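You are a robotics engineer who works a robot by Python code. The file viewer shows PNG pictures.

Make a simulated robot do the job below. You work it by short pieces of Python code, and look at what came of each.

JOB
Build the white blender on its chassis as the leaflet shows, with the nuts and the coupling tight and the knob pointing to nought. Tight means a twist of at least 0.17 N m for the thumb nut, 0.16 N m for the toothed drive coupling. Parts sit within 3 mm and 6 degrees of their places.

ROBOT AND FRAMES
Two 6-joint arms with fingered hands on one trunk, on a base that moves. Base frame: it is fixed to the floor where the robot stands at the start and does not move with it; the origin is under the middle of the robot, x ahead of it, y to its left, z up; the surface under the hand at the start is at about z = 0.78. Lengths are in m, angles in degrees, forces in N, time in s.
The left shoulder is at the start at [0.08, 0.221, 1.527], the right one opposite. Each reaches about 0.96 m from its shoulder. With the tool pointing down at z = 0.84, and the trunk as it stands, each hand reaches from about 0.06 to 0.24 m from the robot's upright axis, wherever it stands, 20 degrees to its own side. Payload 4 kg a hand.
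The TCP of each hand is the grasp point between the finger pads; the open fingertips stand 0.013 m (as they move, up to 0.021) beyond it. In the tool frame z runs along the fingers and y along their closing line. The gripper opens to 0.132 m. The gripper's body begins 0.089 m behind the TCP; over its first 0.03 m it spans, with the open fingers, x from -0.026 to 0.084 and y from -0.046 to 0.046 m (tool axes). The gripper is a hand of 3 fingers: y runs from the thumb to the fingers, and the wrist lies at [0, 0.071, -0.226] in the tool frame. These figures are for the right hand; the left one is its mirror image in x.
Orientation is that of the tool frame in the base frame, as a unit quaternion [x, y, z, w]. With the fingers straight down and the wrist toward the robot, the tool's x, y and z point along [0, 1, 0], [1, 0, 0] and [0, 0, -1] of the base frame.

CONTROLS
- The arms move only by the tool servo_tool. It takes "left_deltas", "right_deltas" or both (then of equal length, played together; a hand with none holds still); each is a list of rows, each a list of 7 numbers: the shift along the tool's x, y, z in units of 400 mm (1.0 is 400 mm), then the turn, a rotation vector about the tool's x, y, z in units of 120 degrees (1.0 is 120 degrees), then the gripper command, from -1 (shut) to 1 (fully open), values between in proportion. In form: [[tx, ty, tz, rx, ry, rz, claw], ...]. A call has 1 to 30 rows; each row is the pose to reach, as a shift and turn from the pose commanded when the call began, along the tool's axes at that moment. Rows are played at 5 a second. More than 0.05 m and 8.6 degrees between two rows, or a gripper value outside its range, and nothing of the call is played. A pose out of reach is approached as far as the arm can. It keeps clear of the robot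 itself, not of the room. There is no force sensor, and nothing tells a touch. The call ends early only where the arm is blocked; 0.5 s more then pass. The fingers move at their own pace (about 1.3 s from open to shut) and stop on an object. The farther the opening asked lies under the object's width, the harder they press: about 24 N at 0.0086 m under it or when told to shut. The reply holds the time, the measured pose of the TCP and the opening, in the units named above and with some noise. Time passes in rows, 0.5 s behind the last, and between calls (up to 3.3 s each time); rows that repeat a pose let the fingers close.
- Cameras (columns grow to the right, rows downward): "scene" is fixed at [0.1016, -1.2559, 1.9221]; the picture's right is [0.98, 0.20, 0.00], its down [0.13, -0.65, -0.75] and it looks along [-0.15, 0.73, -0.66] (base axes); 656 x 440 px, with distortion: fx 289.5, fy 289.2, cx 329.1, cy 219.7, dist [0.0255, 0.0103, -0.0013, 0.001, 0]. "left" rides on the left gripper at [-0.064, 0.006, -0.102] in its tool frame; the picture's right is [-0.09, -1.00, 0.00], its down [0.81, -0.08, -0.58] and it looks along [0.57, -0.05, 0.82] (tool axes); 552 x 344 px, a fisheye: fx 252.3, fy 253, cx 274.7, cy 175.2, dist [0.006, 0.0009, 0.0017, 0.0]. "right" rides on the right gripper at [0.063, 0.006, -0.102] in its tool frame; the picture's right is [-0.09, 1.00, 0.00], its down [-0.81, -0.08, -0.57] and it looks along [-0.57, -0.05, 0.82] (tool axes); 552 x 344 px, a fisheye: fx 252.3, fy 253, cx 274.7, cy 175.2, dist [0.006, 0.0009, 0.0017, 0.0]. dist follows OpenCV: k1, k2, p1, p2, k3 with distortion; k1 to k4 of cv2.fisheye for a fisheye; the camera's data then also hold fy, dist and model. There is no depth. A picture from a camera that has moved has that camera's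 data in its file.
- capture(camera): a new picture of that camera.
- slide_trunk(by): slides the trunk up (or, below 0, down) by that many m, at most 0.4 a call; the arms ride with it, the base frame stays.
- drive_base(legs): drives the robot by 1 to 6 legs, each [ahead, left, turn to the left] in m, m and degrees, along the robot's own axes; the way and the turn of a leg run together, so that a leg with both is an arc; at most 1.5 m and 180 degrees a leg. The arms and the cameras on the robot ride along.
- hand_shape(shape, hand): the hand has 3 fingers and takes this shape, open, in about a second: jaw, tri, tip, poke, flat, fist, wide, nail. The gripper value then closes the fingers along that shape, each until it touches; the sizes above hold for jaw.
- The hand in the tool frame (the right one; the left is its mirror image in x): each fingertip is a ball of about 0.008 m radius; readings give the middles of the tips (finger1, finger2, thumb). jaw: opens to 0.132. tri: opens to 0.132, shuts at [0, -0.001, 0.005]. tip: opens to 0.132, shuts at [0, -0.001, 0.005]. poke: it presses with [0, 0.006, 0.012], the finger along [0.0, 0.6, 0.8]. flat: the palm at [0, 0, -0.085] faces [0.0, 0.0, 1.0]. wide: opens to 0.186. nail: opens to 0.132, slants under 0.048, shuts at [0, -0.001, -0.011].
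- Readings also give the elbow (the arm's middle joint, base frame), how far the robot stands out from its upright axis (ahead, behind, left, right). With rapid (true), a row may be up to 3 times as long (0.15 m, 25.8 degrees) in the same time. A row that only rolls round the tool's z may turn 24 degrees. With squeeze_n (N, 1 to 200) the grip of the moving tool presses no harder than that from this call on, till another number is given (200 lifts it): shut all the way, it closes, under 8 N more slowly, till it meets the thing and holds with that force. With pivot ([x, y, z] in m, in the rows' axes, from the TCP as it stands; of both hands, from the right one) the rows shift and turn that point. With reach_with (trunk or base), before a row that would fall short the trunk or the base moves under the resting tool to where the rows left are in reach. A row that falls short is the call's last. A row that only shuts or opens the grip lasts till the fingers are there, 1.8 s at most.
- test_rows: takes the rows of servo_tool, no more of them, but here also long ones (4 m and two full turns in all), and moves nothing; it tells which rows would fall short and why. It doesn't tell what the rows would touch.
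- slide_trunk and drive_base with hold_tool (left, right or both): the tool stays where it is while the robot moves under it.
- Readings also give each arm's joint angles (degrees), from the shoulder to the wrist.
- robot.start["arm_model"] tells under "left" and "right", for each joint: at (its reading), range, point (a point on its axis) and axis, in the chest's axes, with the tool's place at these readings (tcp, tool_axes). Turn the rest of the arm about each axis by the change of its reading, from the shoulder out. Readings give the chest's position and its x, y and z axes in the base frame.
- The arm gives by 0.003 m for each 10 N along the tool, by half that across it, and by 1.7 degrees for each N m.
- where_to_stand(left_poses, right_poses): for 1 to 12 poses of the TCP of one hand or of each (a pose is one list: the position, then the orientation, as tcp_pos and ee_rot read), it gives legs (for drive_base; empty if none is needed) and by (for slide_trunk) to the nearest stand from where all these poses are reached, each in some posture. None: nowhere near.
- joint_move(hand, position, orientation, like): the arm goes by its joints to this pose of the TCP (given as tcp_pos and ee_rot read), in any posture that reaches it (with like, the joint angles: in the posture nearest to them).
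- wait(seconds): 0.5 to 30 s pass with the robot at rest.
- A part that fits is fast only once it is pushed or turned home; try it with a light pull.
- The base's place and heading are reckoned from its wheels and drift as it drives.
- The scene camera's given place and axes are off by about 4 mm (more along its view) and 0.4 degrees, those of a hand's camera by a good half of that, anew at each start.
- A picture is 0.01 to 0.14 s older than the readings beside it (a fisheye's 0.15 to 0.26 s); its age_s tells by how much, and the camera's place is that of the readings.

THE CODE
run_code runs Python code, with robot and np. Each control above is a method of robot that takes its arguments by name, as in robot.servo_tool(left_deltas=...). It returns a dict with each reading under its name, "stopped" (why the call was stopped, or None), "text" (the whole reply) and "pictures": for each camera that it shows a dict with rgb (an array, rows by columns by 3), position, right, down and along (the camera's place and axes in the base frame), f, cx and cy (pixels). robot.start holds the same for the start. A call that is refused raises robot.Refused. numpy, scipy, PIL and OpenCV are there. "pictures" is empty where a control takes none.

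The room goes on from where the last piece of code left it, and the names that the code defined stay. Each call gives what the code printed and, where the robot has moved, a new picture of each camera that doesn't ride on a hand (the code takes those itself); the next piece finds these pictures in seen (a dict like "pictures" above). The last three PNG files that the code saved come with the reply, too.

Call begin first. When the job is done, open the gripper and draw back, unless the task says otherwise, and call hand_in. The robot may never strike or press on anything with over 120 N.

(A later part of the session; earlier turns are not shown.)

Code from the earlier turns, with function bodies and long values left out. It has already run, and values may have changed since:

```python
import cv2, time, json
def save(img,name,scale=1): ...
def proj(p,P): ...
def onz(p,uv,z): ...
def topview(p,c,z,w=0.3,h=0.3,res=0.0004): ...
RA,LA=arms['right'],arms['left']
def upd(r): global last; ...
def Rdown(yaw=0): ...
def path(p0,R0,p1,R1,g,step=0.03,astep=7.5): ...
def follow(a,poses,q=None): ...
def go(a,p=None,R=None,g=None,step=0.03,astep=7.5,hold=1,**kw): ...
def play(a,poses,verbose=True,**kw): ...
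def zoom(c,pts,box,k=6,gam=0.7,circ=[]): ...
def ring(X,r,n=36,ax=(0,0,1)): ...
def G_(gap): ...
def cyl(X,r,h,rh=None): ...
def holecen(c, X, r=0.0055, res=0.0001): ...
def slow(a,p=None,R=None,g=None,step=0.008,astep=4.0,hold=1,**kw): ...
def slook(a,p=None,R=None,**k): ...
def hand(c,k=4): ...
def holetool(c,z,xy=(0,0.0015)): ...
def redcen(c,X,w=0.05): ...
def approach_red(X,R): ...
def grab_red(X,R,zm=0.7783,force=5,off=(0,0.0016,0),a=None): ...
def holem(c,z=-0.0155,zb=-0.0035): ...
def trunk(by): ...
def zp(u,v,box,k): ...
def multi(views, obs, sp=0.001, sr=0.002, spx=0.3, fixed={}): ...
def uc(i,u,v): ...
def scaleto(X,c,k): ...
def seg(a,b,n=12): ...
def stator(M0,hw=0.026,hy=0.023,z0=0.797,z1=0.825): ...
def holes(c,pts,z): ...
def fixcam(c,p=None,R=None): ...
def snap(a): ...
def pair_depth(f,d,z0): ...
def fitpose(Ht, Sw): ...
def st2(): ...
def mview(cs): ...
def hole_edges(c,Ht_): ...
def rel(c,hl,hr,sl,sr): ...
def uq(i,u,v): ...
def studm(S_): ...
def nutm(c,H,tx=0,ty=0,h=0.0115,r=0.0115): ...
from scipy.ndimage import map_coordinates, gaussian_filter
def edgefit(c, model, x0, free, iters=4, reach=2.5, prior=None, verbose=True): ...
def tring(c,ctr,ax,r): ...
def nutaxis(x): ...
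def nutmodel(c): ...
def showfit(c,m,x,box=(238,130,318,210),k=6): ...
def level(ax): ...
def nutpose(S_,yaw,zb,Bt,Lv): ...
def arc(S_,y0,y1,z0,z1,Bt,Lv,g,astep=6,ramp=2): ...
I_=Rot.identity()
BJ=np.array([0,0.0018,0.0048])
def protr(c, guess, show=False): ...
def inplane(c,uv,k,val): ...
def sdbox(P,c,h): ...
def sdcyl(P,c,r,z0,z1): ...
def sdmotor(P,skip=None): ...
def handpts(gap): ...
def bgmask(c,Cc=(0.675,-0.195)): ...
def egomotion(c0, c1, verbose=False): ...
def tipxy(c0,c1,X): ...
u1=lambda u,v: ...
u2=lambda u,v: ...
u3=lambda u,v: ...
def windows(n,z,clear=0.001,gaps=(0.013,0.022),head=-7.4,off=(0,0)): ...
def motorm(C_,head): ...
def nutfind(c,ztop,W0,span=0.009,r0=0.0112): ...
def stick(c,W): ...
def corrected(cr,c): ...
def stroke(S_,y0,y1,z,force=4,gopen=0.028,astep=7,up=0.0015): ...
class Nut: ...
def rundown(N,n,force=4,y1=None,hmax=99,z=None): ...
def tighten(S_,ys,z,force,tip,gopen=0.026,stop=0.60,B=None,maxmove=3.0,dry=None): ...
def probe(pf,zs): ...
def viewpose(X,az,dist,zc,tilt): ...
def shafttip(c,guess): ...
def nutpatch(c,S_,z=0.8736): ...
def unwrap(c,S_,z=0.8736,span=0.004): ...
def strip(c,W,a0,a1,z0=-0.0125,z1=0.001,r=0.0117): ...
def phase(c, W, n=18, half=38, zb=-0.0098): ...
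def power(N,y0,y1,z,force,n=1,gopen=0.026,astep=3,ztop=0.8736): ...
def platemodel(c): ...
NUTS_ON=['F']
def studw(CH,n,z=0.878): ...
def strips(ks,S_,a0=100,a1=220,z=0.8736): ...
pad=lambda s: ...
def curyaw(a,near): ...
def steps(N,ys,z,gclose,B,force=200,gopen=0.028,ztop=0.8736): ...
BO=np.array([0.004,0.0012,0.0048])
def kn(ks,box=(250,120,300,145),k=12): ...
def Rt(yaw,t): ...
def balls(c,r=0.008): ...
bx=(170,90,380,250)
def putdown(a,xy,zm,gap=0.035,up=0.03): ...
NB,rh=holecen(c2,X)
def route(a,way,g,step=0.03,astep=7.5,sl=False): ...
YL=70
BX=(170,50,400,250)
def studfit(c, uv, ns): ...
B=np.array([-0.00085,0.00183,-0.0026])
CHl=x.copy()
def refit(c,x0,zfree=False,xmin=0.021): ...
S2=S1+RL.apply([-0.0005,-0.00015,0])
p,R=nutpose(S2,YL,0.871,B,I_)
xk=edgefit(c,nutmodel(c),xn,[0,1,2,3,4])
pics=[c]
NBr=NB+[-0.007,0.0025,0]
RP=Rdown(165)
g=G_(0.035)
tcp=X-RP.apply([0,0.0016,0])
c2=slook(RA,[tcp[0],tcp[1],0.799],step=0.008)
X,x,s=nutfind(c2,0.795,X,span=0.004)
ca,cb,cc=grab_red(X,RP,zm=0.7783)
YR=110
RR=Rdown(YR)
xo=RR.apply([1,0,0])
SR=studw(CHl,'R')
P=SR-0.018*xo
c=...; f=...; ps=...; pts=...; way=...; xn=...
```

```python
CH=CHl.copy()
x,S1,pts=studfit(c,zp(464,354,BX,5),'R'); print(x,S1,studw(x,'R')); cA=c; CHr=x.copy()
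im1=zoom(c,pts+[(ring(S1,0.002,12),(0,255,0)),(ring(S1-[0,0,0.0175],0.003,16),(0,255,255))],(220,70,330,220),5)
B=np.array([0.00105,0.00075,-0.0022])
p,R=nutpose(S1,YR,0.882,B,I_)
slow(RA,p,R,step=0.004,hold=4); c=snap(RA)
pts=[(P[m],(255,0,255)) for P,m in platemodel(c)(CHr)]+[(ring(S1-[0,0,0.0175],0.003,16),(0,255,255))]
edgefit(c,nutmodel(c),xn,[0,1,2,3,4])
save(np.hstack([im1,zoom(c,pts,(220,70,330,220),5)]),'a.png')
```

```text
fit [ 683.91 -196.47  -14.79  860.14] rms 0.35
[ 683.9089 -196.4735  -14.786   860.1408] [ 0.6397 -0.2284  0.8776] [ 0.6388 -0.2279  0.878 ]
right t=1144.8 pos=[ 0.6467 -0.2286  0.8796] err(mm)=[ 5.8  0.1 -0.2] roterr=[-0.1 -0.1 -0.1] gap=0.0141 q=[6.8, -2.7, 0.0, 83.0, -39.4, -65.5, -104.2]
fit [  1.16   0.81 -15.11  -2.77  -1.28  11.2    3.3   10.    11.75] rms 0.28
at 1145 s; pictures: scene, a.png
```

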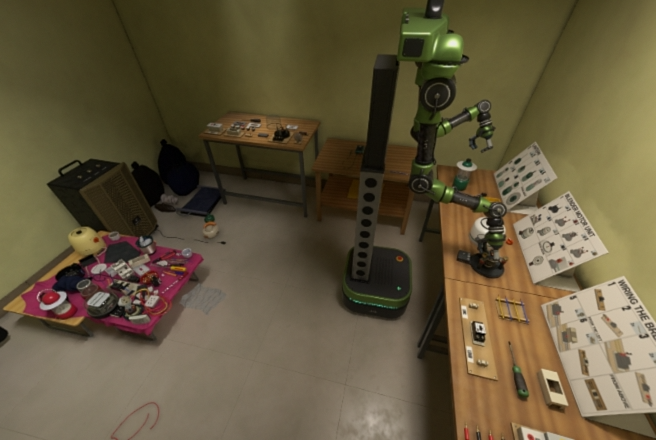

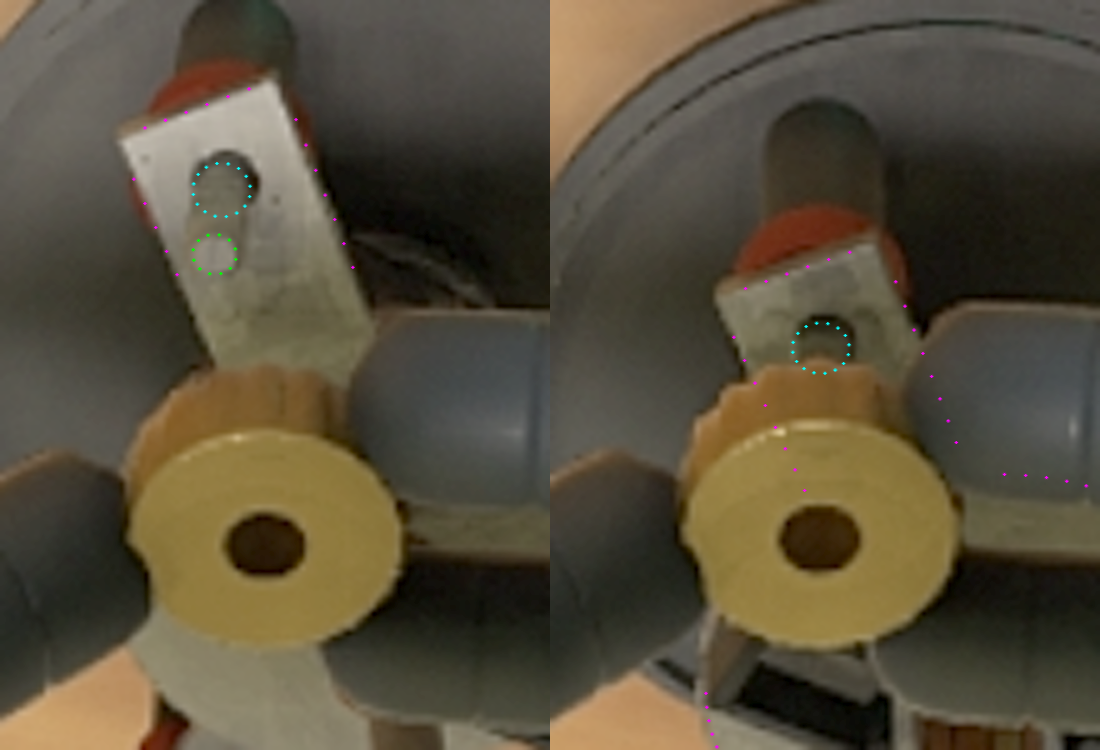

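```python
S2=S1+RR.apply([-0.0002,0,0]); pics=[]; x0=edgefit(c,nutmodel(c),xn,[0,1,2,3,4]); good=True
for zb in (0.8785,0.876,0.8735,0.871):
    p,R=nutpose(S2,YR,zb,B,I_); slow(RA,p,R,step=0.001,hold=3); c=snap(RA); pics.append(c)
    xk=edgefit(c,nutmodel(c),x0,[0,1,2,3,4])
    if np.hypot(xk[3]-x0[3],xk[4]-x0[4])>6 or xk[2]<x0[2]-2: good=False; break
if good:
    play(RA,[(RA.p,RA.R,G_(0.032))]*6); pics.append(snap(RA))
    pics.append(slook(RA,RA.p+[0,0,0.012],step=0.004))
save(np.hstack([zoom(k,[],(230,100,320,220),3) for k in pics]),'a.png')
```

```text
fit [  1.16   0.81 -15.11  -2.77  -1.28  11.2    3.3   10.    11.75] rms 0.28
right t=1146.7 pos=[ 0.6473 -0.2287  0.8767] err(mm)=[ 6.2 -0.   0.4] roterr=[-0.1 -0.1 -0.1] gap=0.0142 q=[6.9, -2.6, 0.0, 82.3, -39.6, -65.1, -103.9]
fit [  0.96   0.64 -15.22  -1.51  -0.84  11.2    3.3   10.    11.75] rms 0.27
right t=1148.4 pos=[ 0.6473 -0.23    0.8745] err(mm)=[ 6.2 -1.3  0.7] roterr=[-0.1 -0.1 -0.1] gap=0.0142 q=[6.9, -2.5, 0.0, 81.8, -39.7, -64.7, -103.6]
fit [  1.     0.64 -15.37  -1.34  -0.81  11.2    3.3   10.    11.75] rms 0.28
right t=1150.1 pos=[ 0.6473 -0.2287  0.873 ] err(mm)=[ 6.2 -0.   1.7] roterr=[-0.2 -0.3 -0.2] gap=0.0143 q=[6.9, -2.3, 0.0, 81.3, -39.8, -64.5, -103.4]
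fit [  1.12   0.53 -16.54  -1.34   0.35  11.2    3.3   10.    11.75] rms 0.26
right t=1151.8 pos=[ 0.647  -0.23    0.8686] err(mm)=[ 5.9 -1.3 -0.2] roterr=[-0.2 -0.  -0.2] gap=0.0142 q=[6.8, -2.2, 0.0, 80.6, -40.0, -64.0, -102.9]
fit [  0.89   0.57 -15.37  -5.29  -0.57  11.2    3.3   10.    11.75] rms 0.3
right t=1154.0 pos=[ 0.6466 -0.2303  0.8683] err(mm)=[ 5.5 -1.6 -0.5] roterr=[-0.1 -0.  -0.2] gap=0.032 q=[6.9, -2.2, 0.0, 80.5, -40.0, -64.0, -102.9]
right t=1155.8 pos=[ 0.6467 -0.2287  0.8811] err(mm)=[ 5.6 -0.   0.3] roterr=[-0.1 -0.  -0.2] gap=0.032 q=[6.9, -2.7, 0.0, 83.2, -39.3, -65.6, -104.4]
at 1156 s; pictures: scene, a.png
```

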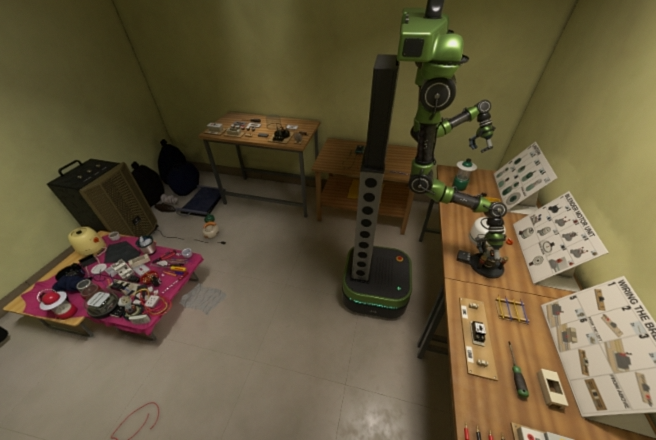

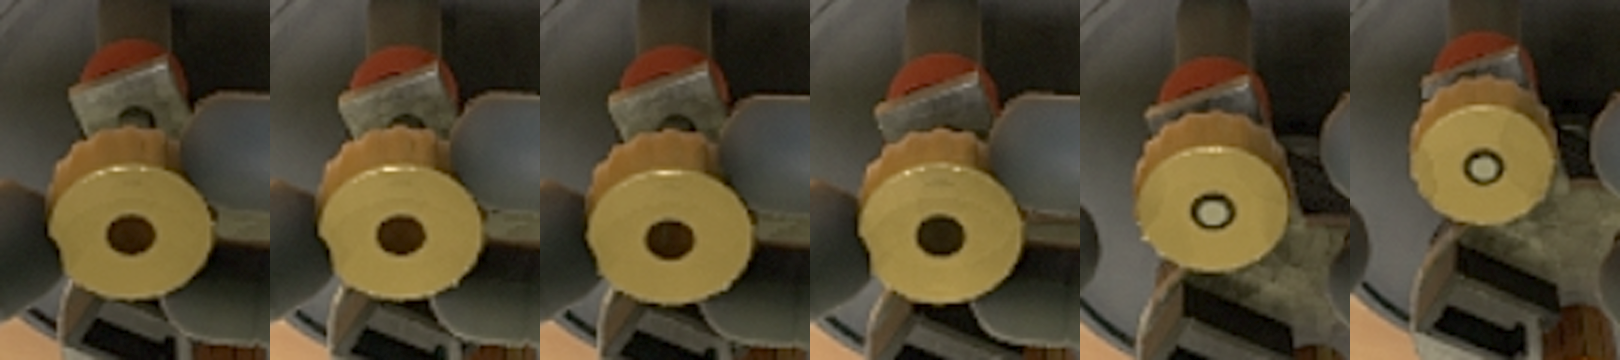

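```python
NUTS_ON.append('R'); SRn=S2.copy()
bgmask.__defaults__=((0.684,-0.196),)
for n in 'LR': print(n,windows(n,0.8712,head=-15),windows(n,0.8735,head=-15),windows(n,0.8672,head=-15,gaps=(0.009,0.028)))
slow(RA,RA.p+[0,0,0.03],step=0.008); go(RA,RA.p+[0,0,0.04])
r=robot.hand_shape(shape='jaw',hand='right'); upd(r); RA.g=1.0
go(RA,g=G_(0.028),hold=4)
for y in (140,145,150,155,160):
    p,R=nutpose(SRn,y,0.8735,BJ,I_); print(y,follow(RA,path(RA.p,RA.R,p,R,0)))
```

```text
L [[-195, -93], [-37, -25], [19, 103]] [[-195, -91], [-39, -17], [17, 103], [127, 135], [161, 163]] []
R [[-195, -195], [-133, -49], [-5, 7], [63, 163]] [[-195, -191], [-165, -157], [-133, -47], [-13, 9], [61, 163]] []
right t=1157.4 pos=[ 0.6459 -0.2286  0.9107] err(mm)=[ 4.8  0.1 -0.1] roterr=[-0.2 -0.2 -0.2] gap=0.032 q=[6.8, -3.9, 0.0, 89.5, -38.0, -69.7, -107.8]
right t=1158.3 pos=[ 0.6471 -0.2299  0.9507] err(mm)=[ 6.  -1.2 -0.1] roterr=[-0.1 -0.  -0.2] gap=0.032 q=[6.9, -4.8, 0.0, 97.2, -36.7, -74.9, -112.2]
right t=1162.0 pos=[ 0.6455 -0.2281  0.9508] err(mm)=[ 4.4  0.6 -0. ] roterr=[-0.1 -0.  -0.2] gap=0.0282 q=[6.8, -4.8, 0.0, 97.2, -36.7, -75.1, -112.2]
140 ('ok', np.float64(33.1), array([  11.,   -7.,   87.,  -26.,  -47., -139.]))
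145 ('ok', np.float64(25.6), array([  12.,   -8.,   88.,  -21.,  -44., -146.]))
150 ('ok', np.float64(17.4), array([  13.,   -8.,   88.,  -16.,  -43., -155.]))
155 ('ok', np.float64(8.7), array([  14.,   -8.,   88.,  -11.,  -41., -163.]))
160 ('fail', 6, 7, array([  14.,   -8.,   90.,  -13.,  -43., -160.]))
at 1162 s; pictures: scene
```

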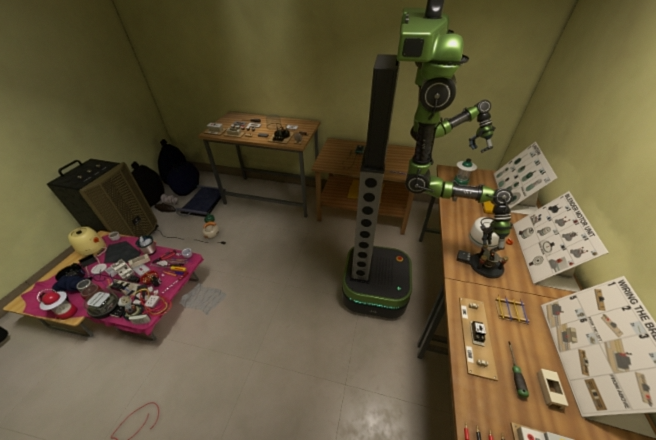

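```python
for n in 'LR': print(n,windows(n,0.8712,head=-15,gaps=(0.013,0.028)),windows(n,0.8712,clear=0.002,head=-15,gaps=(0.013,0.028)))
def startnut(S,y0,y1,h=0.0,z=0.8738):
    N=Nut(); N.S=np.array(S,float); N.y0=y0; N.y1=y1; N.h=h; N.ends={}
    p,R=nutpose(N.S,y0,0.90,BJ,I_); go(RA,p,R,g=G_(0.028),hold=2)
    for zz in (0.886,z,z):
        p,R=nutpose(N.S,y0,zz,BJ,I_); slow(RA,p,R,step=0.004,hold=3); c=snap(RA)
        W,x,s=nutfind(c,0.878-h/1e3,N.S,span=0.004); print('nut in tool',np.round(x,2),'score',round(s,2),'h',stick(c,W),W); N.S=np.r_[W[:2],0.878]
    N.ref=c; N.c=c
    return N
N=startnut(SRn,150,70)
c=N.ref; T=np.array([CHr[0]/1e3,CHr[1]/1e3,0.909])
save(zoom(c,[(ring(N.S,0.0112),(0,255,0)),(ring(T,0.002,8),(255,0,0))]+balls(c),(100,40,460,344),3),'a.png')
```

```text
L [[-191, -95], [-35, -35], [19, 101]] [[-189, -95], [21, 99]]
R [[-131, -49], [5, 5], [65, 161]] [[-129, -51], [65, 159]]
right t=1163.7 pos=[ 0.6469 -0.231   0.9035] err(mm)=[ 5.5 -1.8 -1.3] roterr=[ 0.1 -0.2 -0.2] gap=0.0282 q=[13.4, -8.2, 0.0, 92.9, -15.0, -46.6, -156.4]
right t=1165.6 pos=[ 0.6471 -0.2299  0.8906] err(mm)=[ 5.7 -0.7 -0.2] roterr=[ 0.1 -0.2 -0.3] gap=0.0282 q=[13.4, -7.8, 0.0, 90.1, -15.6, -44.3, -155.5]
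nut in tool [-0.18  2.09 12.8  10.98] score 1.02 h 0.1 [ 0.6397 -0.228   0.878 ]
right t=1167.5 pos=[ 0.6489 -0.2292  0.8787] err(mm)=[ 7.7 -0.3  0.1] roterr=[ 0.1 -0.2 -0.3] gap=0.0282 q=[13.3, -7.4, 0.0, 87.6, -16.3, -42.4, -154.5]
nut in tool [ 0.4   1.92  0.6  10.85] score 1.3 h 0.1 [ 0.6394 -0.2283  0.878 ]
right t=1168.4 pos=[ 0.6487 -0.2292  0.8786] err(mm)=[ 7.8 -0.   0. ] roterr=[ 0.1 -0.2 -0.3] gap=0.0282 q=[13.3, -7.4, 0.0, 87.6, -16.3, -42.4, -154.5]
nut in tool [ 0.38  1.88  0.6  10.81] score 1.32 h 0.3 [ 0.6391 -0.2286  0.878 ]
at 1168 s; pictures: scene, a.png
```

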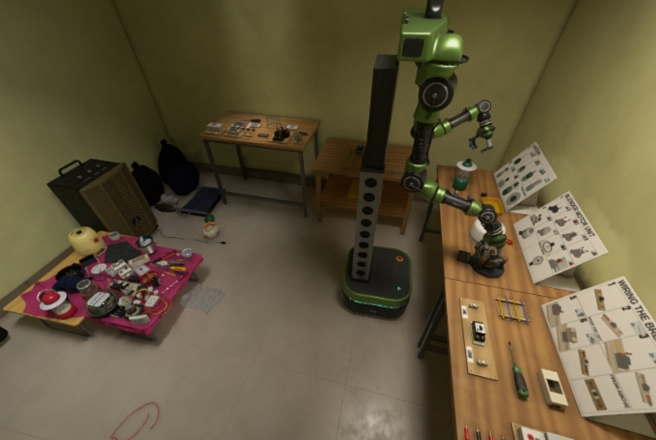

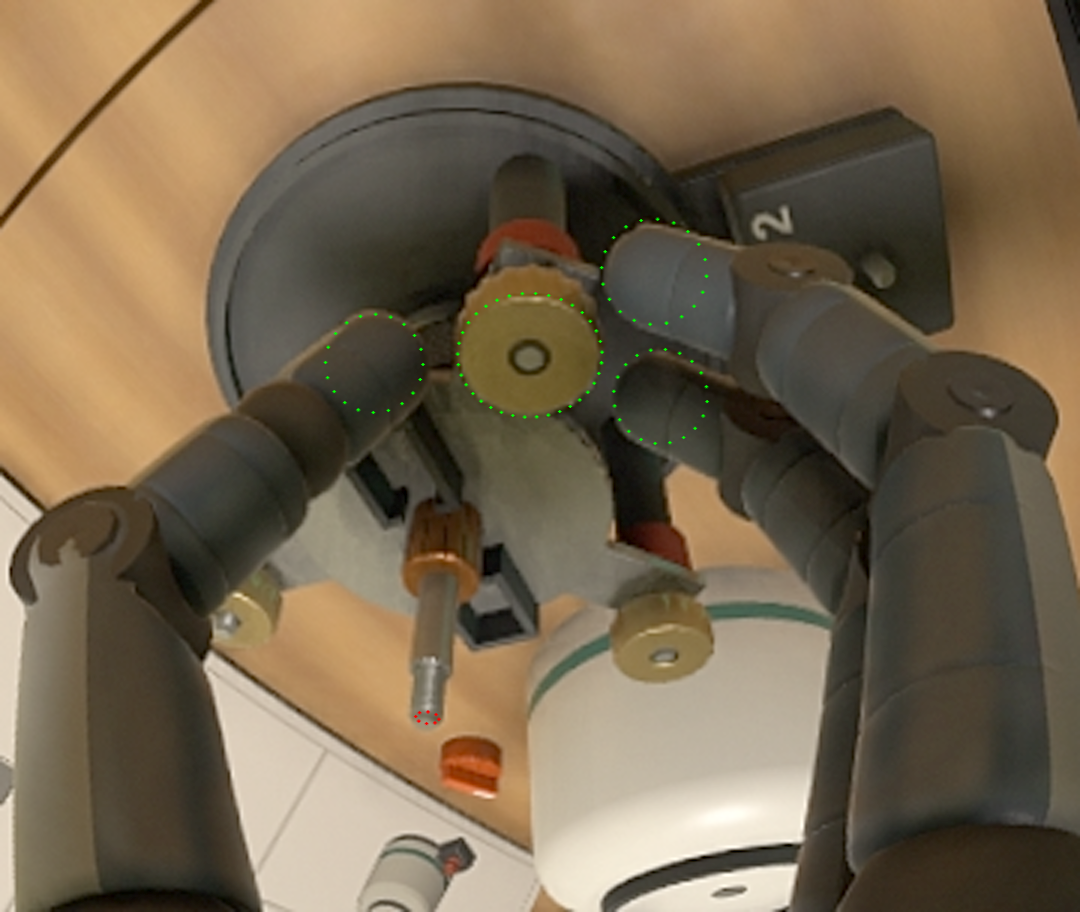

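```python
N.S=np.array([0.6395,-0.2284,0.878]); N.tip=T
rundown(N,4,force=4)
save(np.hstack([zoom(k,[],(210,90,350,230),4) for k in (N.c1,N.c)]),'a.png')
```

```text
([5.8, -1.4, -0.4], 0.0148) z 0.8745 h 0.4 nut [-0.1  2. ] lag 0.0 dz 0.0 shaft [0.3 0.4]
([7.5, -1.2, -0.8], 0.0135) z 0.8741 h 0.3 nut [0.5 1.4] lag -0.09 dz 0.28 shaft [0.3 0.2]
([7.1, -1.2, -0.3], 0.0138) z 0.8741 h 0.8 nut [0.1 2.5] lag 0.09 dz 0.64 shaft [0.2 0.2]
([5.6, -0.4, 0.3], 0.0122) z 0.8737 h 0.9 nut [-0.3  1.3] lag 0.08 dz 0.23 shaft [0.1 0.2]
at 1205 s; pictures: scene, a.png
```

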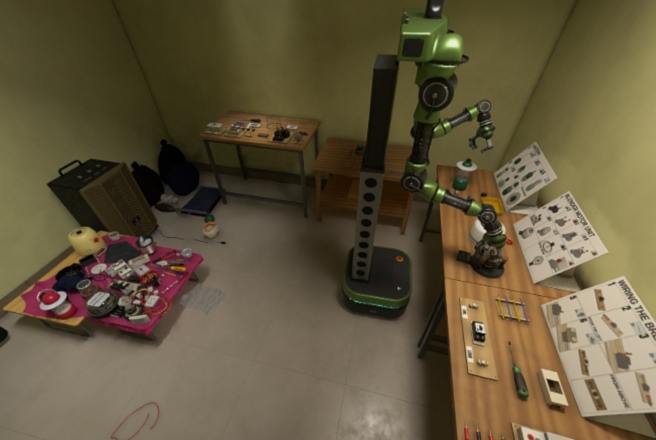

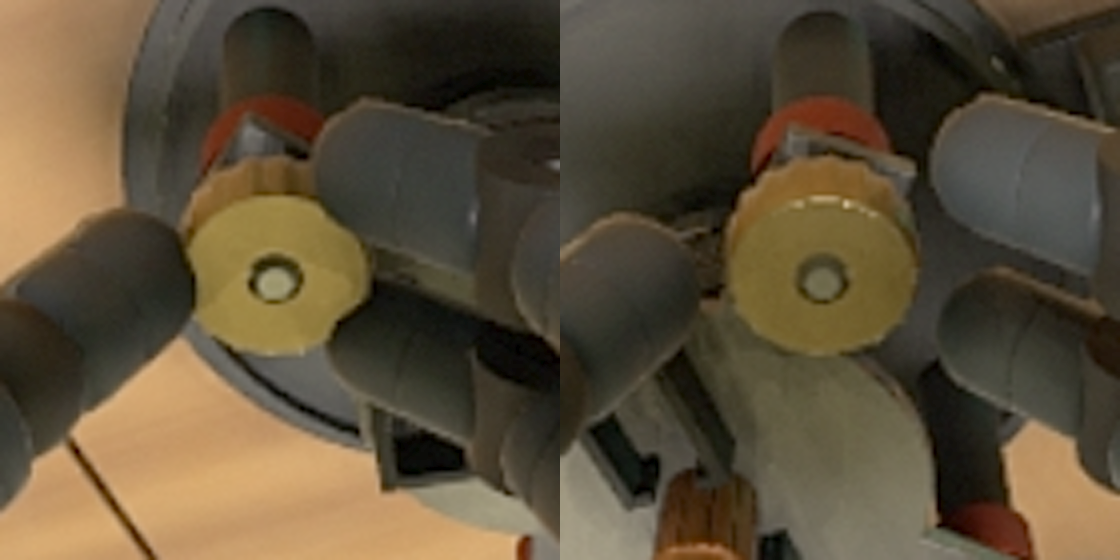

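```python
rundown(N,5,force=4,z=0.872)
rundown(N,7,force=4,z=0.8712,hmax=3.7)
save(np.hstack([zoom(k,[],(210,90,350,230),4) for k in (N.c1,N.c)]),'a.png')
```

```text
([6.8, -0.5, 0.9], 0.015) z 0.872 h 1.0 nut [0.7 1.9] lag 0.06 dz 0.54 shaft [-0.5 -0.3]
([7.3, 0.0, 0.0], 0.014) z 0.872 h 1.5 nut [-0.6  1.8] lag 0.12 dz 0.42 shaft [-1.9 -1.6]
([7.0, -0.5, -1.1], 0.0157) z 0.8712 h 1.4 nut [-0.1  2.6] lag 0.05 dz -0.15 shaft [-2.2 -2.1]
at 1233 s; pictures: scene, a.png
```

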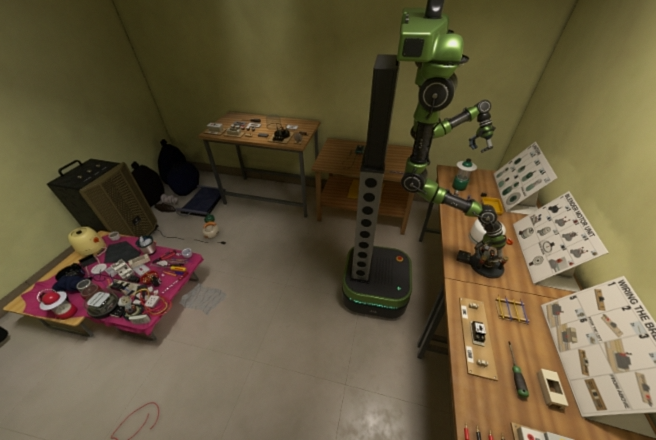

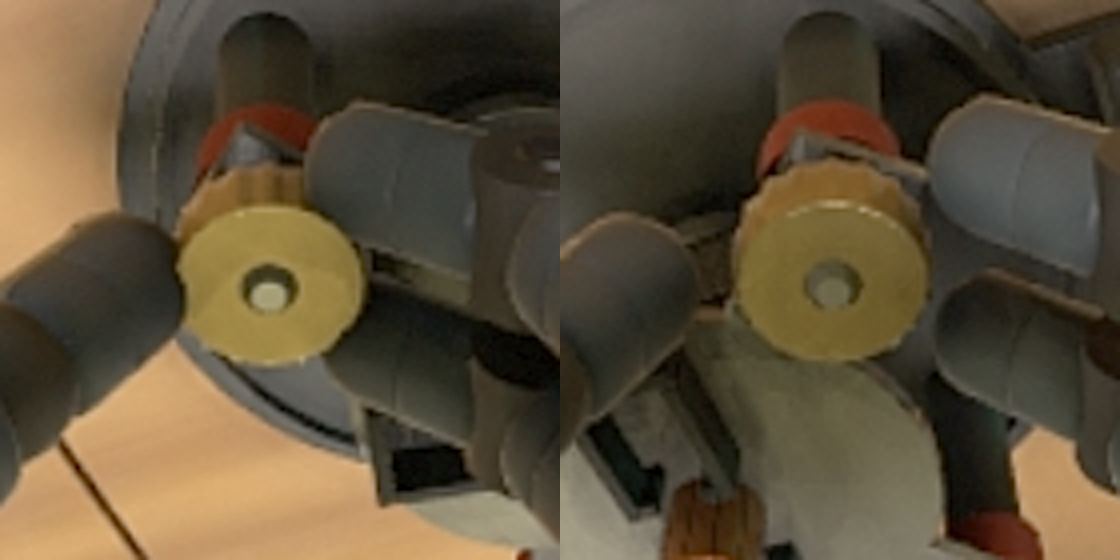

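```python
kk,e=corrected(N.ref,N.c); print(e)
a=topview(N.ref,[0.66,-0.19],0.785,0.26,0.26,0.0004); b=topview(kk,[0.66,-0.19],0.785,0.26,0.26,0.0004)
ga=cv2.cvtColor(a,cv2.COLOR_RGB2GRAY); gb=cv2.cvtColor(b,cv2.COLOR_RGB2GRAY)
an=np.stack([ga,gb,gb],-1); an=(255*(an/255.)**0.6).astype(np.uint8)
a2=topview(N.ref,[0.66,-0.19],0.875,0.16,0.16,0.00025); b2=topview(kk,[0.66,-0.19],0.875,0.16,0.16,0.00025)
an2=np.stack([cv2.cvtColor(k,cv2.COLOR_RGB2GRAY) for k in (a2,b2,b2)],-1); an2=(255*(an2/255.)**0.6).astype(np.uint8)
save(np.hstack([an[:640],an2]),'a.png'); print(N.S)
```

```text
[ 0.75  0.16 -1.37 -0.29  0.14  0.31]
[ 0.6391 -0.2282  0.878 ]
at 1233 s; pictures: a.png
```

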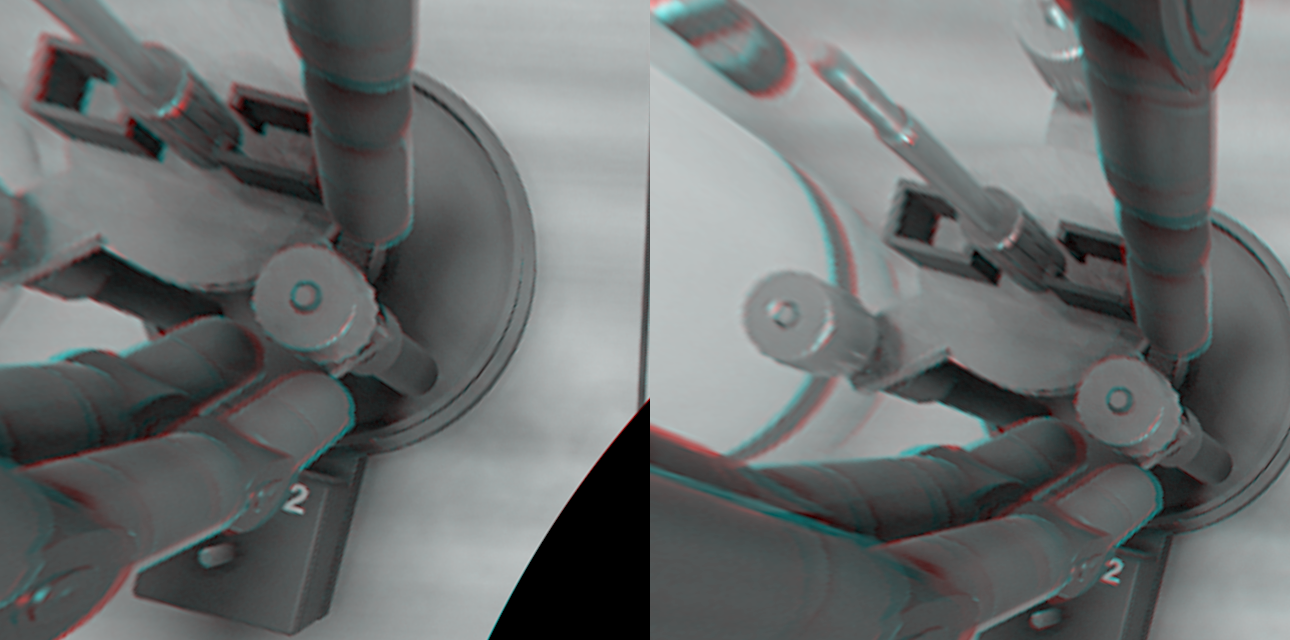

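```python
N.tip=onz(N.ref,zp(772,222,(100,40),3),0.8125); N.ref=kk; print(N.tip)
rundown(N,11,force=4,z=0.8712,hmax=3.7)
save(np.hstack([zoom(k,[],(210,90,350,230),4) for k in (N.c1,N.c)]),'a.png')
```

```text
[ 0.5925 -0.1932  0.8125]
([6.5, -1.5, 0.8], 0.0143) z 0.8712 h 1.5 nut [0.3 1.9] lag 0.2 dz 0.04 shaft [-0.1 -0.1]
([6.7, -1.9, 0.6], 0.012) z 0.8712 h 1.9 nut [-0.2  1.6] lag -0.02 dz 0.37 shaft [-0.   0.7]
([6.8, -1.1, -1.1], 0.014) z 0.8712 h 2.2 nut [-0.8  1.4] lag -0.04 dz -0.07 shaft [-0.1  0.1]
([6.1, -0.9, -0.1], 0.0128) z 0.8712 h 2.1 nut [-0.1  2.1] lag 0.02 dz -0.2 shaft [-0.1 -0.1]
([6.1, -0.8, 0.4], 0.0156) z 0.8712 h 2.4 nut [0.4 1.7] lag 0.03 dz 0.34 shaft [-0.2 -0.1]
([6.1, -1.3, 0.3], 0.014) z 0.8712 h 2.8 nut [-0.2  2.2] lag -0.05 dz 0.34 shaft [-0.1 -0.1]
([6.1, -0.7, 0.1], 0.0142) z 0.8712 h 2.9 nut [-0.4  1.8] lag 0.01 dz 0.36 shaft [-0.2 -0.2]
([6.3, -2.1, -0.4], 0.0139) z 0.8712 h 3.2 nut [1.2 2. ] lag 0.05 dz 0.24 shaft [-0.   0.2]
([7.6, -1.0, 0.0], 0.0123) z 0.8712 h 3.3 nut [-0.3  1.9] lag 0.04 dz 0.21 shaft [-0.1  0.1]
([6.5, -0.4, -0.7], 0.013) z 0.8712 h 3.5 nut [0.2 1.9] lag 0.03 dz 0.32 shaft [-0.1  0.3]
([6.7, -0.9, 0.1], 0.014) z 0.8712 h 4.1 nut [-0.1  1.6] lag 0.2 dz 0.2 shaft [-0.2  0.1]
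at 1334 s; pictures: scene, a.png
```

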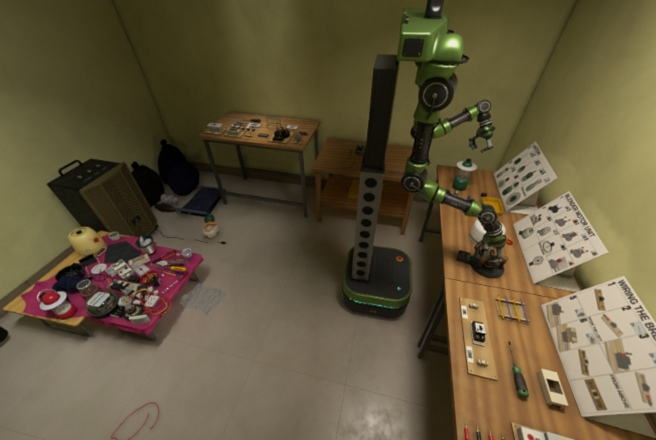

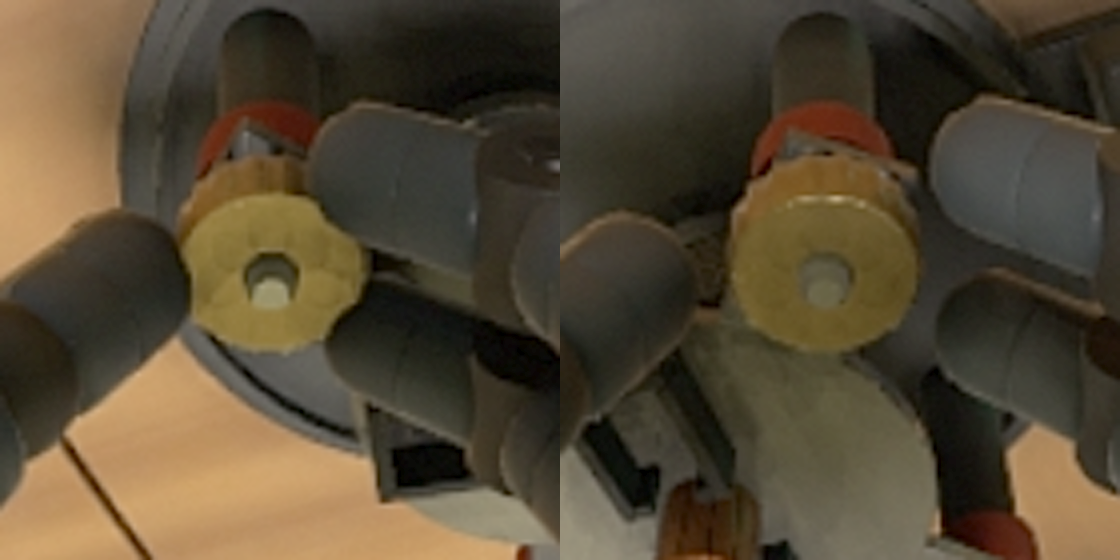

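```python
N.h=3.9
rundown(N,3,force=4,z=0.8708)
save(np.hstack([zoom(k,[],(210,90,350,230),4) for k in (N.c1,N.c)]),'a.png')
```

```text
([6.3, -0.3, -0.4], 0.0141) z 0.8708 h 4.1 nut [0.1 1.9] lag 0.06 dz 0.16 shaft [-0.1  0.1]
([4.4, -1.3, -0.3], 0.0141) z 0.8708 h 3.9 nut [-0.3  1.3] lag -0.29 dz 0.17 shaft [-0.1  0.3]
([4.9, -1.2, -0.3], 0.0137) z 0.8708 h 4.2 nut [-0.2  2. ] lag 0.08 dz 0.18 shaft [-0.3 -0.1]
at 1362 s; pictures: scene, a.png
```

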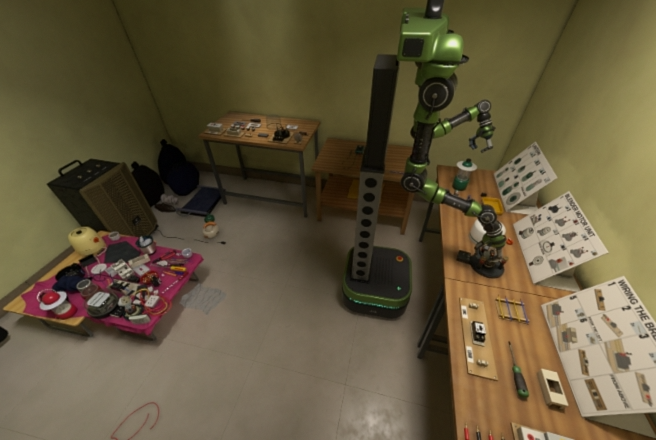

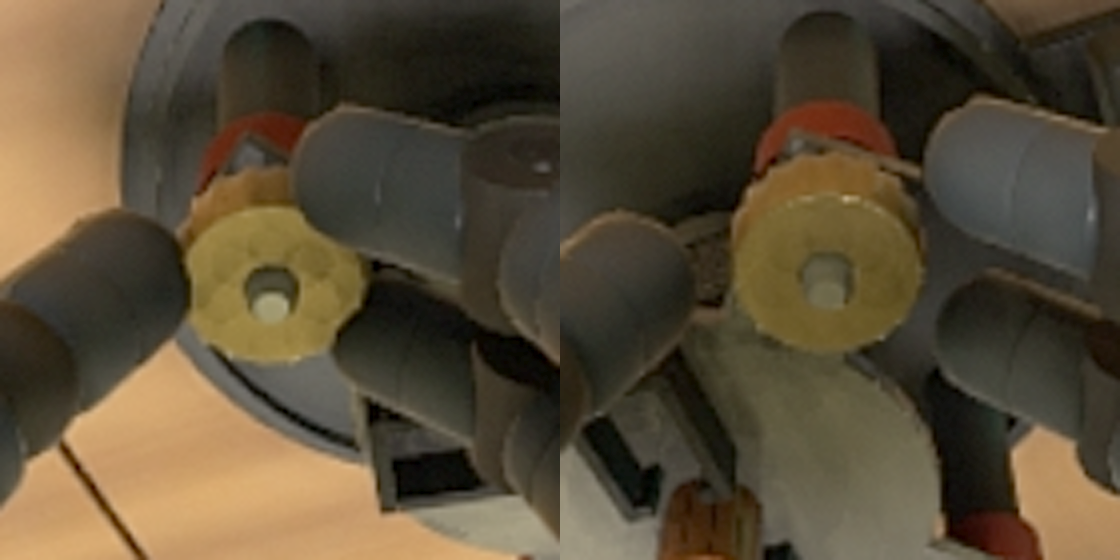

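```python
for n in 'LRF':
    for cl in (0.0,-0.0005): print(n,cl,windows(n,0.8672,clear=cl,head=-15,gaps=(0.014,0.028)))
print(BO)
a,pics,d=steps(N,[154,147,140,133],0.8675,0.009,np.array([0.003,0.0012,0.0048]))
kk,e=corrected(N.ref,d) if False else (None,None)
save(np.hstack([zoom(k,[],(215,95,345,225),3) for k in [a,pics[0],pics[-1],d]]),'a.png')
```

```text
L 0.0 [[-193, -155], [27, 71]]
L -0.0005 [[-195, -151], [23, 83]]
R 0.0 [[-101, -57], [125, 163]]
R -0.0005 [[-195, -195], [-113, -53], [121, 163]]
F 0.0 [[-105, -59], [29, 75]]
F -0.0005 [[-109, -47], [17, 79]]
[0.004  0.0012 0.0048]
nut in tool [2.9774 1.699 ] h -2.0 [ 0.6388 -0.2279  0.878 ]
154 err [ 9.1 -0.4 -1.7] gap 0.0158 tips [[12.6, 16.9, 5.1], [-11.5, 10.4, 3.1], [-0.2, -14.0, 3.2]]
147 err [ 8.9 -0.6 -1.3] gap 0.015 tips [[12.6, 16.9, 5.1], [-12.8, 9.9, 3.4], [-0.2, -14.0, 3.2]]
140 err [ 9.  -0.6 -1.5] gap 0.0147 tips [[11.6, 15.9, 4.9], [-12.6, 8.4, 3.7], [0.2, -14.2, 3.5]]
133 err [ 7.  -1.4 -1.1] gap 0.0148 tips [[12.0, 16.6, 4.8], [-11.4, 9.8, 2.5], [0.2, -14.2, 3.5]]
spring [ 0.28  0.82 -0.95  0.   -0.02  0.21]
at 1374 s; pictures: scene, a.png
```

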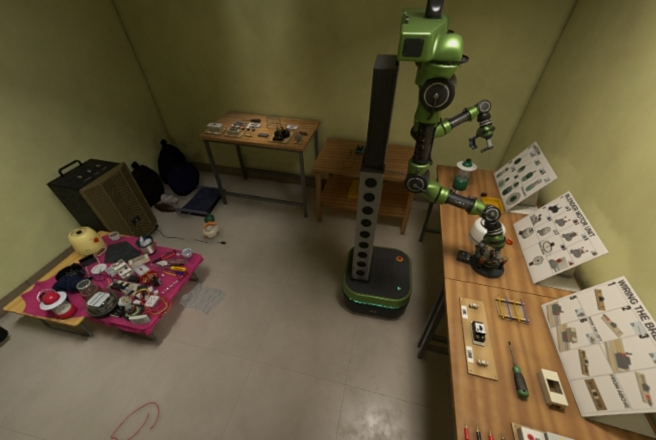

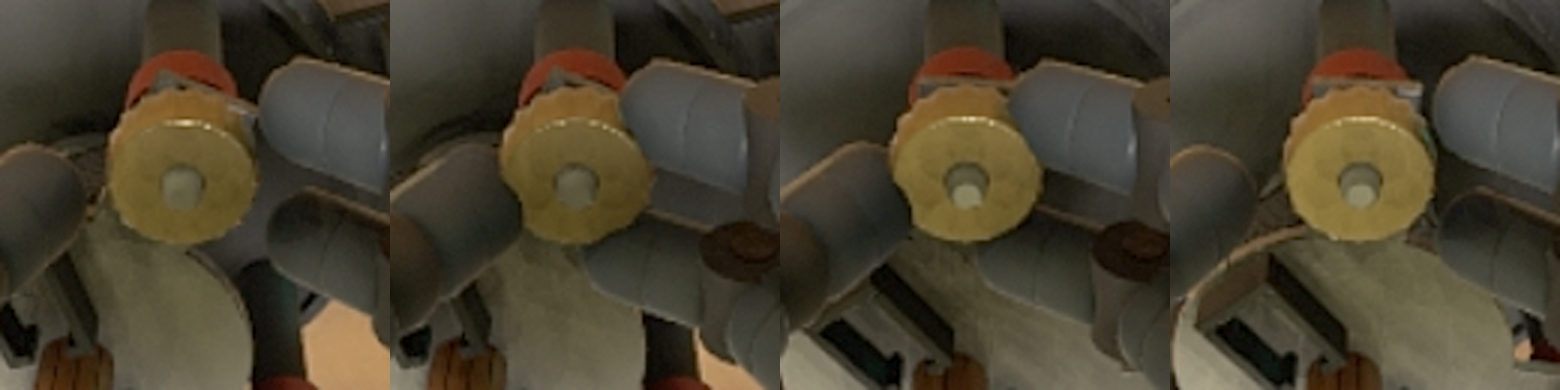

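```python
def knurl(c,S_,ztop=0.8736):
    W,x,s=nutfind(c,ztop,S_,span=0.004)
    # unwrap the knurled side that faces the camera, in world azimuth
    az0=np.degrees(np.arctan2(*(c['position']-W)[[1,0]])); az=np.arange(-60,60.1,0.5); zs=np.arange(-0.0005,-0.0125,-0.00025)
    A=np.radians(az0+az); P=W+np.stack([0.0117*np.cos(A)[None]+0*zs[:,None],0.0117*np.sin(A)[None]+0*zs[:,None],zs[:,None]+0*A[None]],-1)
    m=proj(c,P).astype(np.float32); im=cv2.remap(c['rgb'],m[...,0],m[...,1],cv2.INTER_CUBIC)
    g=im[6:34].astype(float).sum(-1).mean(0); k=(az>-42)&(az<8) if False else (np.abs(az+KOFF)<30)
    g=g-gaussian_filter(g,16); z=(g*np.exp(1j*np.radians(az0+az)*18))[k].sum()
    return round((np.degrees(np.angle(z))/18)%20,1),round(abs(z)/k.sum(),1),im,az0
KOFF=-15
ims=[]
for k in [a]+pics+[d]:
    ph,amp,im,az0=knurl(k,N.S); print(ph,amp,round(az0)); ims.append((255*(im/255.)**0.6).astype(np.uint8))
save(np.vstack(ims),'a.png',3)
```

```text
12.3 0.9 -122
14.6 2.0 -121
13.2 1.6 -128
11.3 2.4 -135
5.6 2.1 -142
0.7 1.6 -141
at 1374 s; pictures: a.png
```

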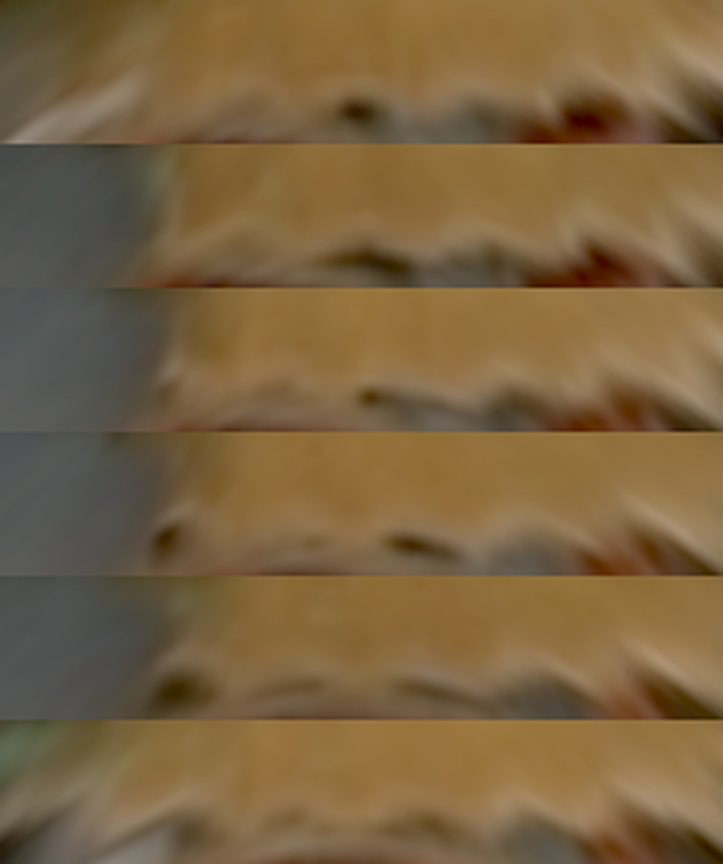

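```python
for rep in range(2):
    a,pics,d=steps(N,[154,147,140,133,127],0.8678,0.008,np.array([0.003,0.0012,0.0048]))
    print([knurl(k,N.S)[:2] for k in [a]+pics+[d]])
ims=[(255*(knurl(k,N.S)[2]/255.)**0.6).astype(np.uint8) for k in [a]+pics+[d]]
save(np.vstack(ims),'b.png',3)
save(np.hstack([zoom(k,[],(215,95,345,225),3) for k in [a,pics[0],pics[-1],d]]),'a.png')
```

```text
nut in tool [3.2776 1.0394] h 4.2 [ 0.6377 -0.2273  0.878 ]
154 err [ 6.8 -1.9 -0.6] gap 0.0126 tips [[11.7, 13.8, 5.5], [-12.3, 7.6, 3.1], [-0.3, -12.0, 3.5]]
147 err [ 6.5 -1.4 -1.7] gap 0.0121 tips [[11.7, 13.8, 5.5], [-12.3, 7.6, 3.1], [-0.3, -12.0, 3.5]]
140 err [ 6.8 -2.6 -0.1] gap 0.0122 tips [[11.7, 13.8, 5.5], [-11.4, 9.3, 2.5], [-0.3, -12.0, 3.5]]
133 err [ 6.5 -1.7  0.1] gap 0.0121 tips [[12.6, 15.5, 5.3], [-11.6, 6.3, 3.4], [-0.3, -12.0, 3.5]]
127 err [ 6.5 -1.4  0.2] gap 0.0123 tips [[12.6, 15.5, 5.3], [-11.9, 6.8, 1.0], [-0.3, -12.0, 3.5]]
spring [ 1.15  0.31 -0.38 -0.01 -0.04  0.2 ]
[(np.float64(1.4), np.float64(0.9)), (np.float64(4.6), np.float64(9.5)), (np.float64(17.1), np.float64(7.5)), (np.float64(9.7), np.float64(3.6)), (np.float64(19.1), np.float64(4.6)), (np.float64(18.0), np.float64(3.0)), (np.float64(16.5), np.float64(1.3))]
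nut in tool [3.1968 1.7602] h -1.8 [ 0.6372 -0.2264  0.878 ]
154 err [ 7.6 -2.3 -0.7] gap 0.0127 tips [[11.5, 14.1, 5.3], [-11.7, 7.3, 1.6], [-0.2, -11.6, 1.2]]
147 err [ 7.  -2.2 -0.7] gap 0.0128 tips [[11.5, 14.1, 5.3], [-12.4, 7.2, 2.7], [-0.2, -11.6, 1.2]]
140 err [ 6.6 -2.4  0.1] gap 0.013 tips [[12.4, 14.7, 3.9], [-12.0, 8.0, 2.8], [-0.2, -11.6, 1.2]]
133 err [ 6.2 -2.3  0. ] gap 0.0131 tips [[12.4, 14.7, 3.9], [-12.0, 8.0, 2.8], [-0.2, -11.6, 1.2]]
127 err [ 5.3 -2.  -0.5] gap 0.0132 tips [[12.4, 14.7, 3.9], [-12.0, 8.0, 2.8], [-0.2, -11.6, 1.2]]
spring [-0.95 -1.43 -0.62 -0.09  0.08  0.41]
[(np.float64(17.7), np.float64(1.3)), (np.float64(0.7), np.float64(7.3)), (np.float64(19.3), np.float64(8.9)), (np.float64(12.7), np.float64(6.6)), (np.float64(0.8), np.float64(2.0)), (np.float64(5.4), np.float64(2.3)), (np.float64(7.3), np.float64(1.4))]
at 1404 s; pictures: scene, b.png, a.png
```

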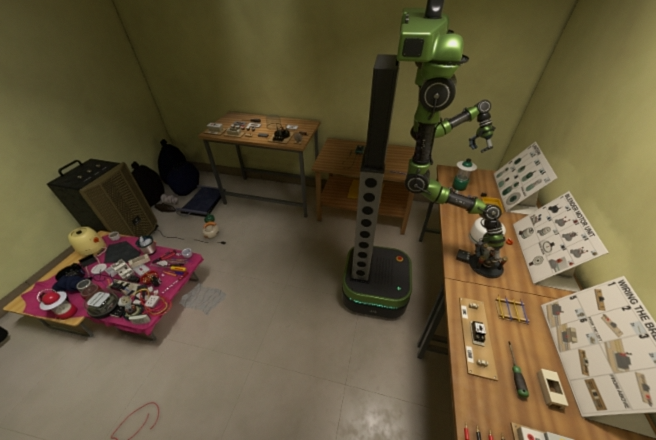

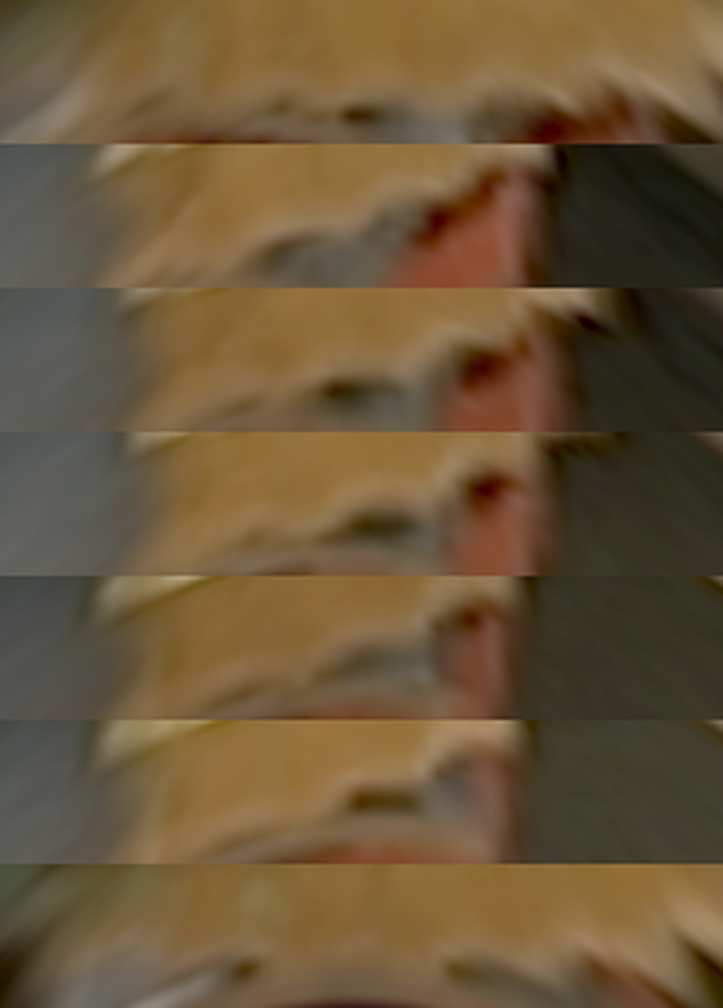

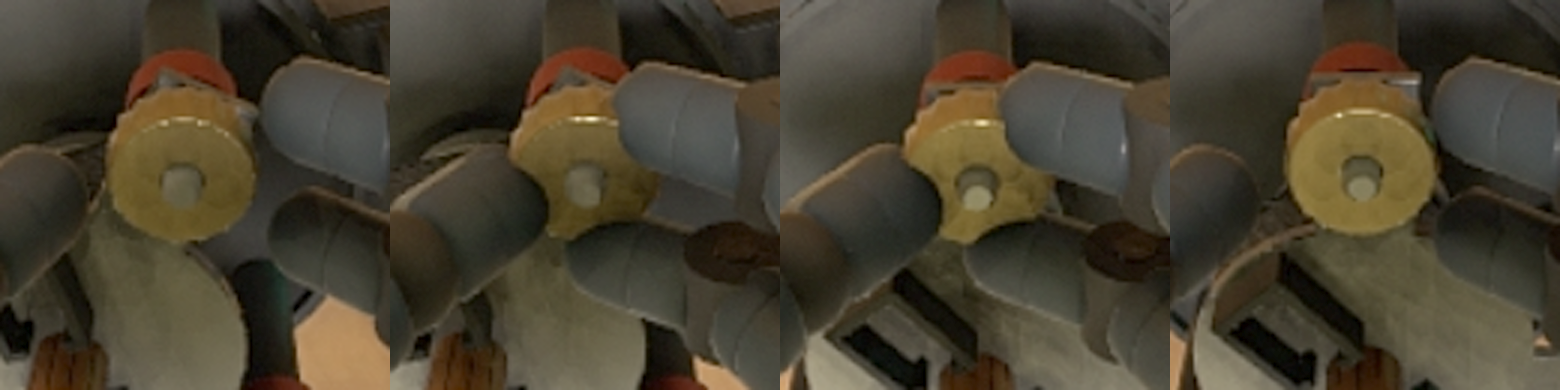

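```python
def polar(c,W,dz,r0=0.009,r1=0.014):
    az=np.radians(np.arange(0,360,0.5)); rs=np.linspace(r0,r1,41)
    P=W+np.stack([rs[:,None]*np.cos(az)[None],rs[:,None]*np.sin(az)[None],dz+0*rs[:,None]*az[None]],-1)
    m=proj(c,P).astype(np.float32); return cv2.remap(c['rgb'].astype(np.float32),m[...,0],m[...,1],cv2.INTER_CUBIC)
def kphase(c,S_,ztop=0.8736,show=False):
    W,x,s=nutfind(c,ztop,S_,span=0.004); az=np.arange(0,360,0.5); az0=np.degrees(np.arctan2(*(c['position']-W)[[1,0]])); out=[]; ims=[]
    for dz,ctr,hw in ((-0.0098,az0,55),(0.0,az0+180,60)):
        im=polar(c,W,dz); f=np.sqrt(np.maximum(im,0)); yel=(f[...,0]+f[...,1])/2-f[...,2]+0.15*f.mean(-1)
        g=yel[12:32].mean(0); g=g-gaussian_filter(g,14,mode='wrap'); d=(az-ctr+180)%360-180; w=np.where(np.abs(d)<hw,np.cos(np.pi*d/hw/2)**2,0)
        z=(g*w*np.exp(1j*np.radians(az)*18)).sum()/w.sum(); out+=[round(float(np.degrees(np.angle(z))/18%20),1),round(float(abs(z)),3)]
        ims.append(np.clip(255*(np.maximum(im,0)/255)**0.6,0,255))
    return (out,np.vstack(ims)) if show else out
def refview(N,y,z=0.8695,B=np.array([0.001,0.0016,0.0048])):
    y0=curyaw(RA,y)
    if abs(y0-y)>1: play(RA,arc(N.S,y0,y,z+0.001,z+0.001,BJ,I_,G_(0.028),astep=5),verbose=False)
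    p,R=nutpose(N.S,y,z,B,I_); slow(RA,p,R,g=G_(0.028),step=0.003,hold=4); return snap(RA)
for k in (a,d): print(kphase(k,N.S))
e0=refview(N,154); o,im=kphase(e0,N.S,show=True); print(o)
save(np.vstack([kphase(k,N.S,show=True)[1] for k in (a,d,e0)]),'a.png',2)
```

```text
[14.8, 0.074, 12.1, 0.028]
[1.9, 0.054, 4.5, 0.013]
right t=1406.9 pos=[ 0.6458 -0.2265  0.8746] err(mm)=[ 6.7 -0.3  0.3] roterr=[-0.5 -0.  -0.1] gap=0.0283 q=[13.5, -7.6, 0.0, 87.0, -13.0, -40.7, -160.4]
[1.3, 0.105, 2.7, 0.02]
at 1407 s; pictures: scene, a.png
```

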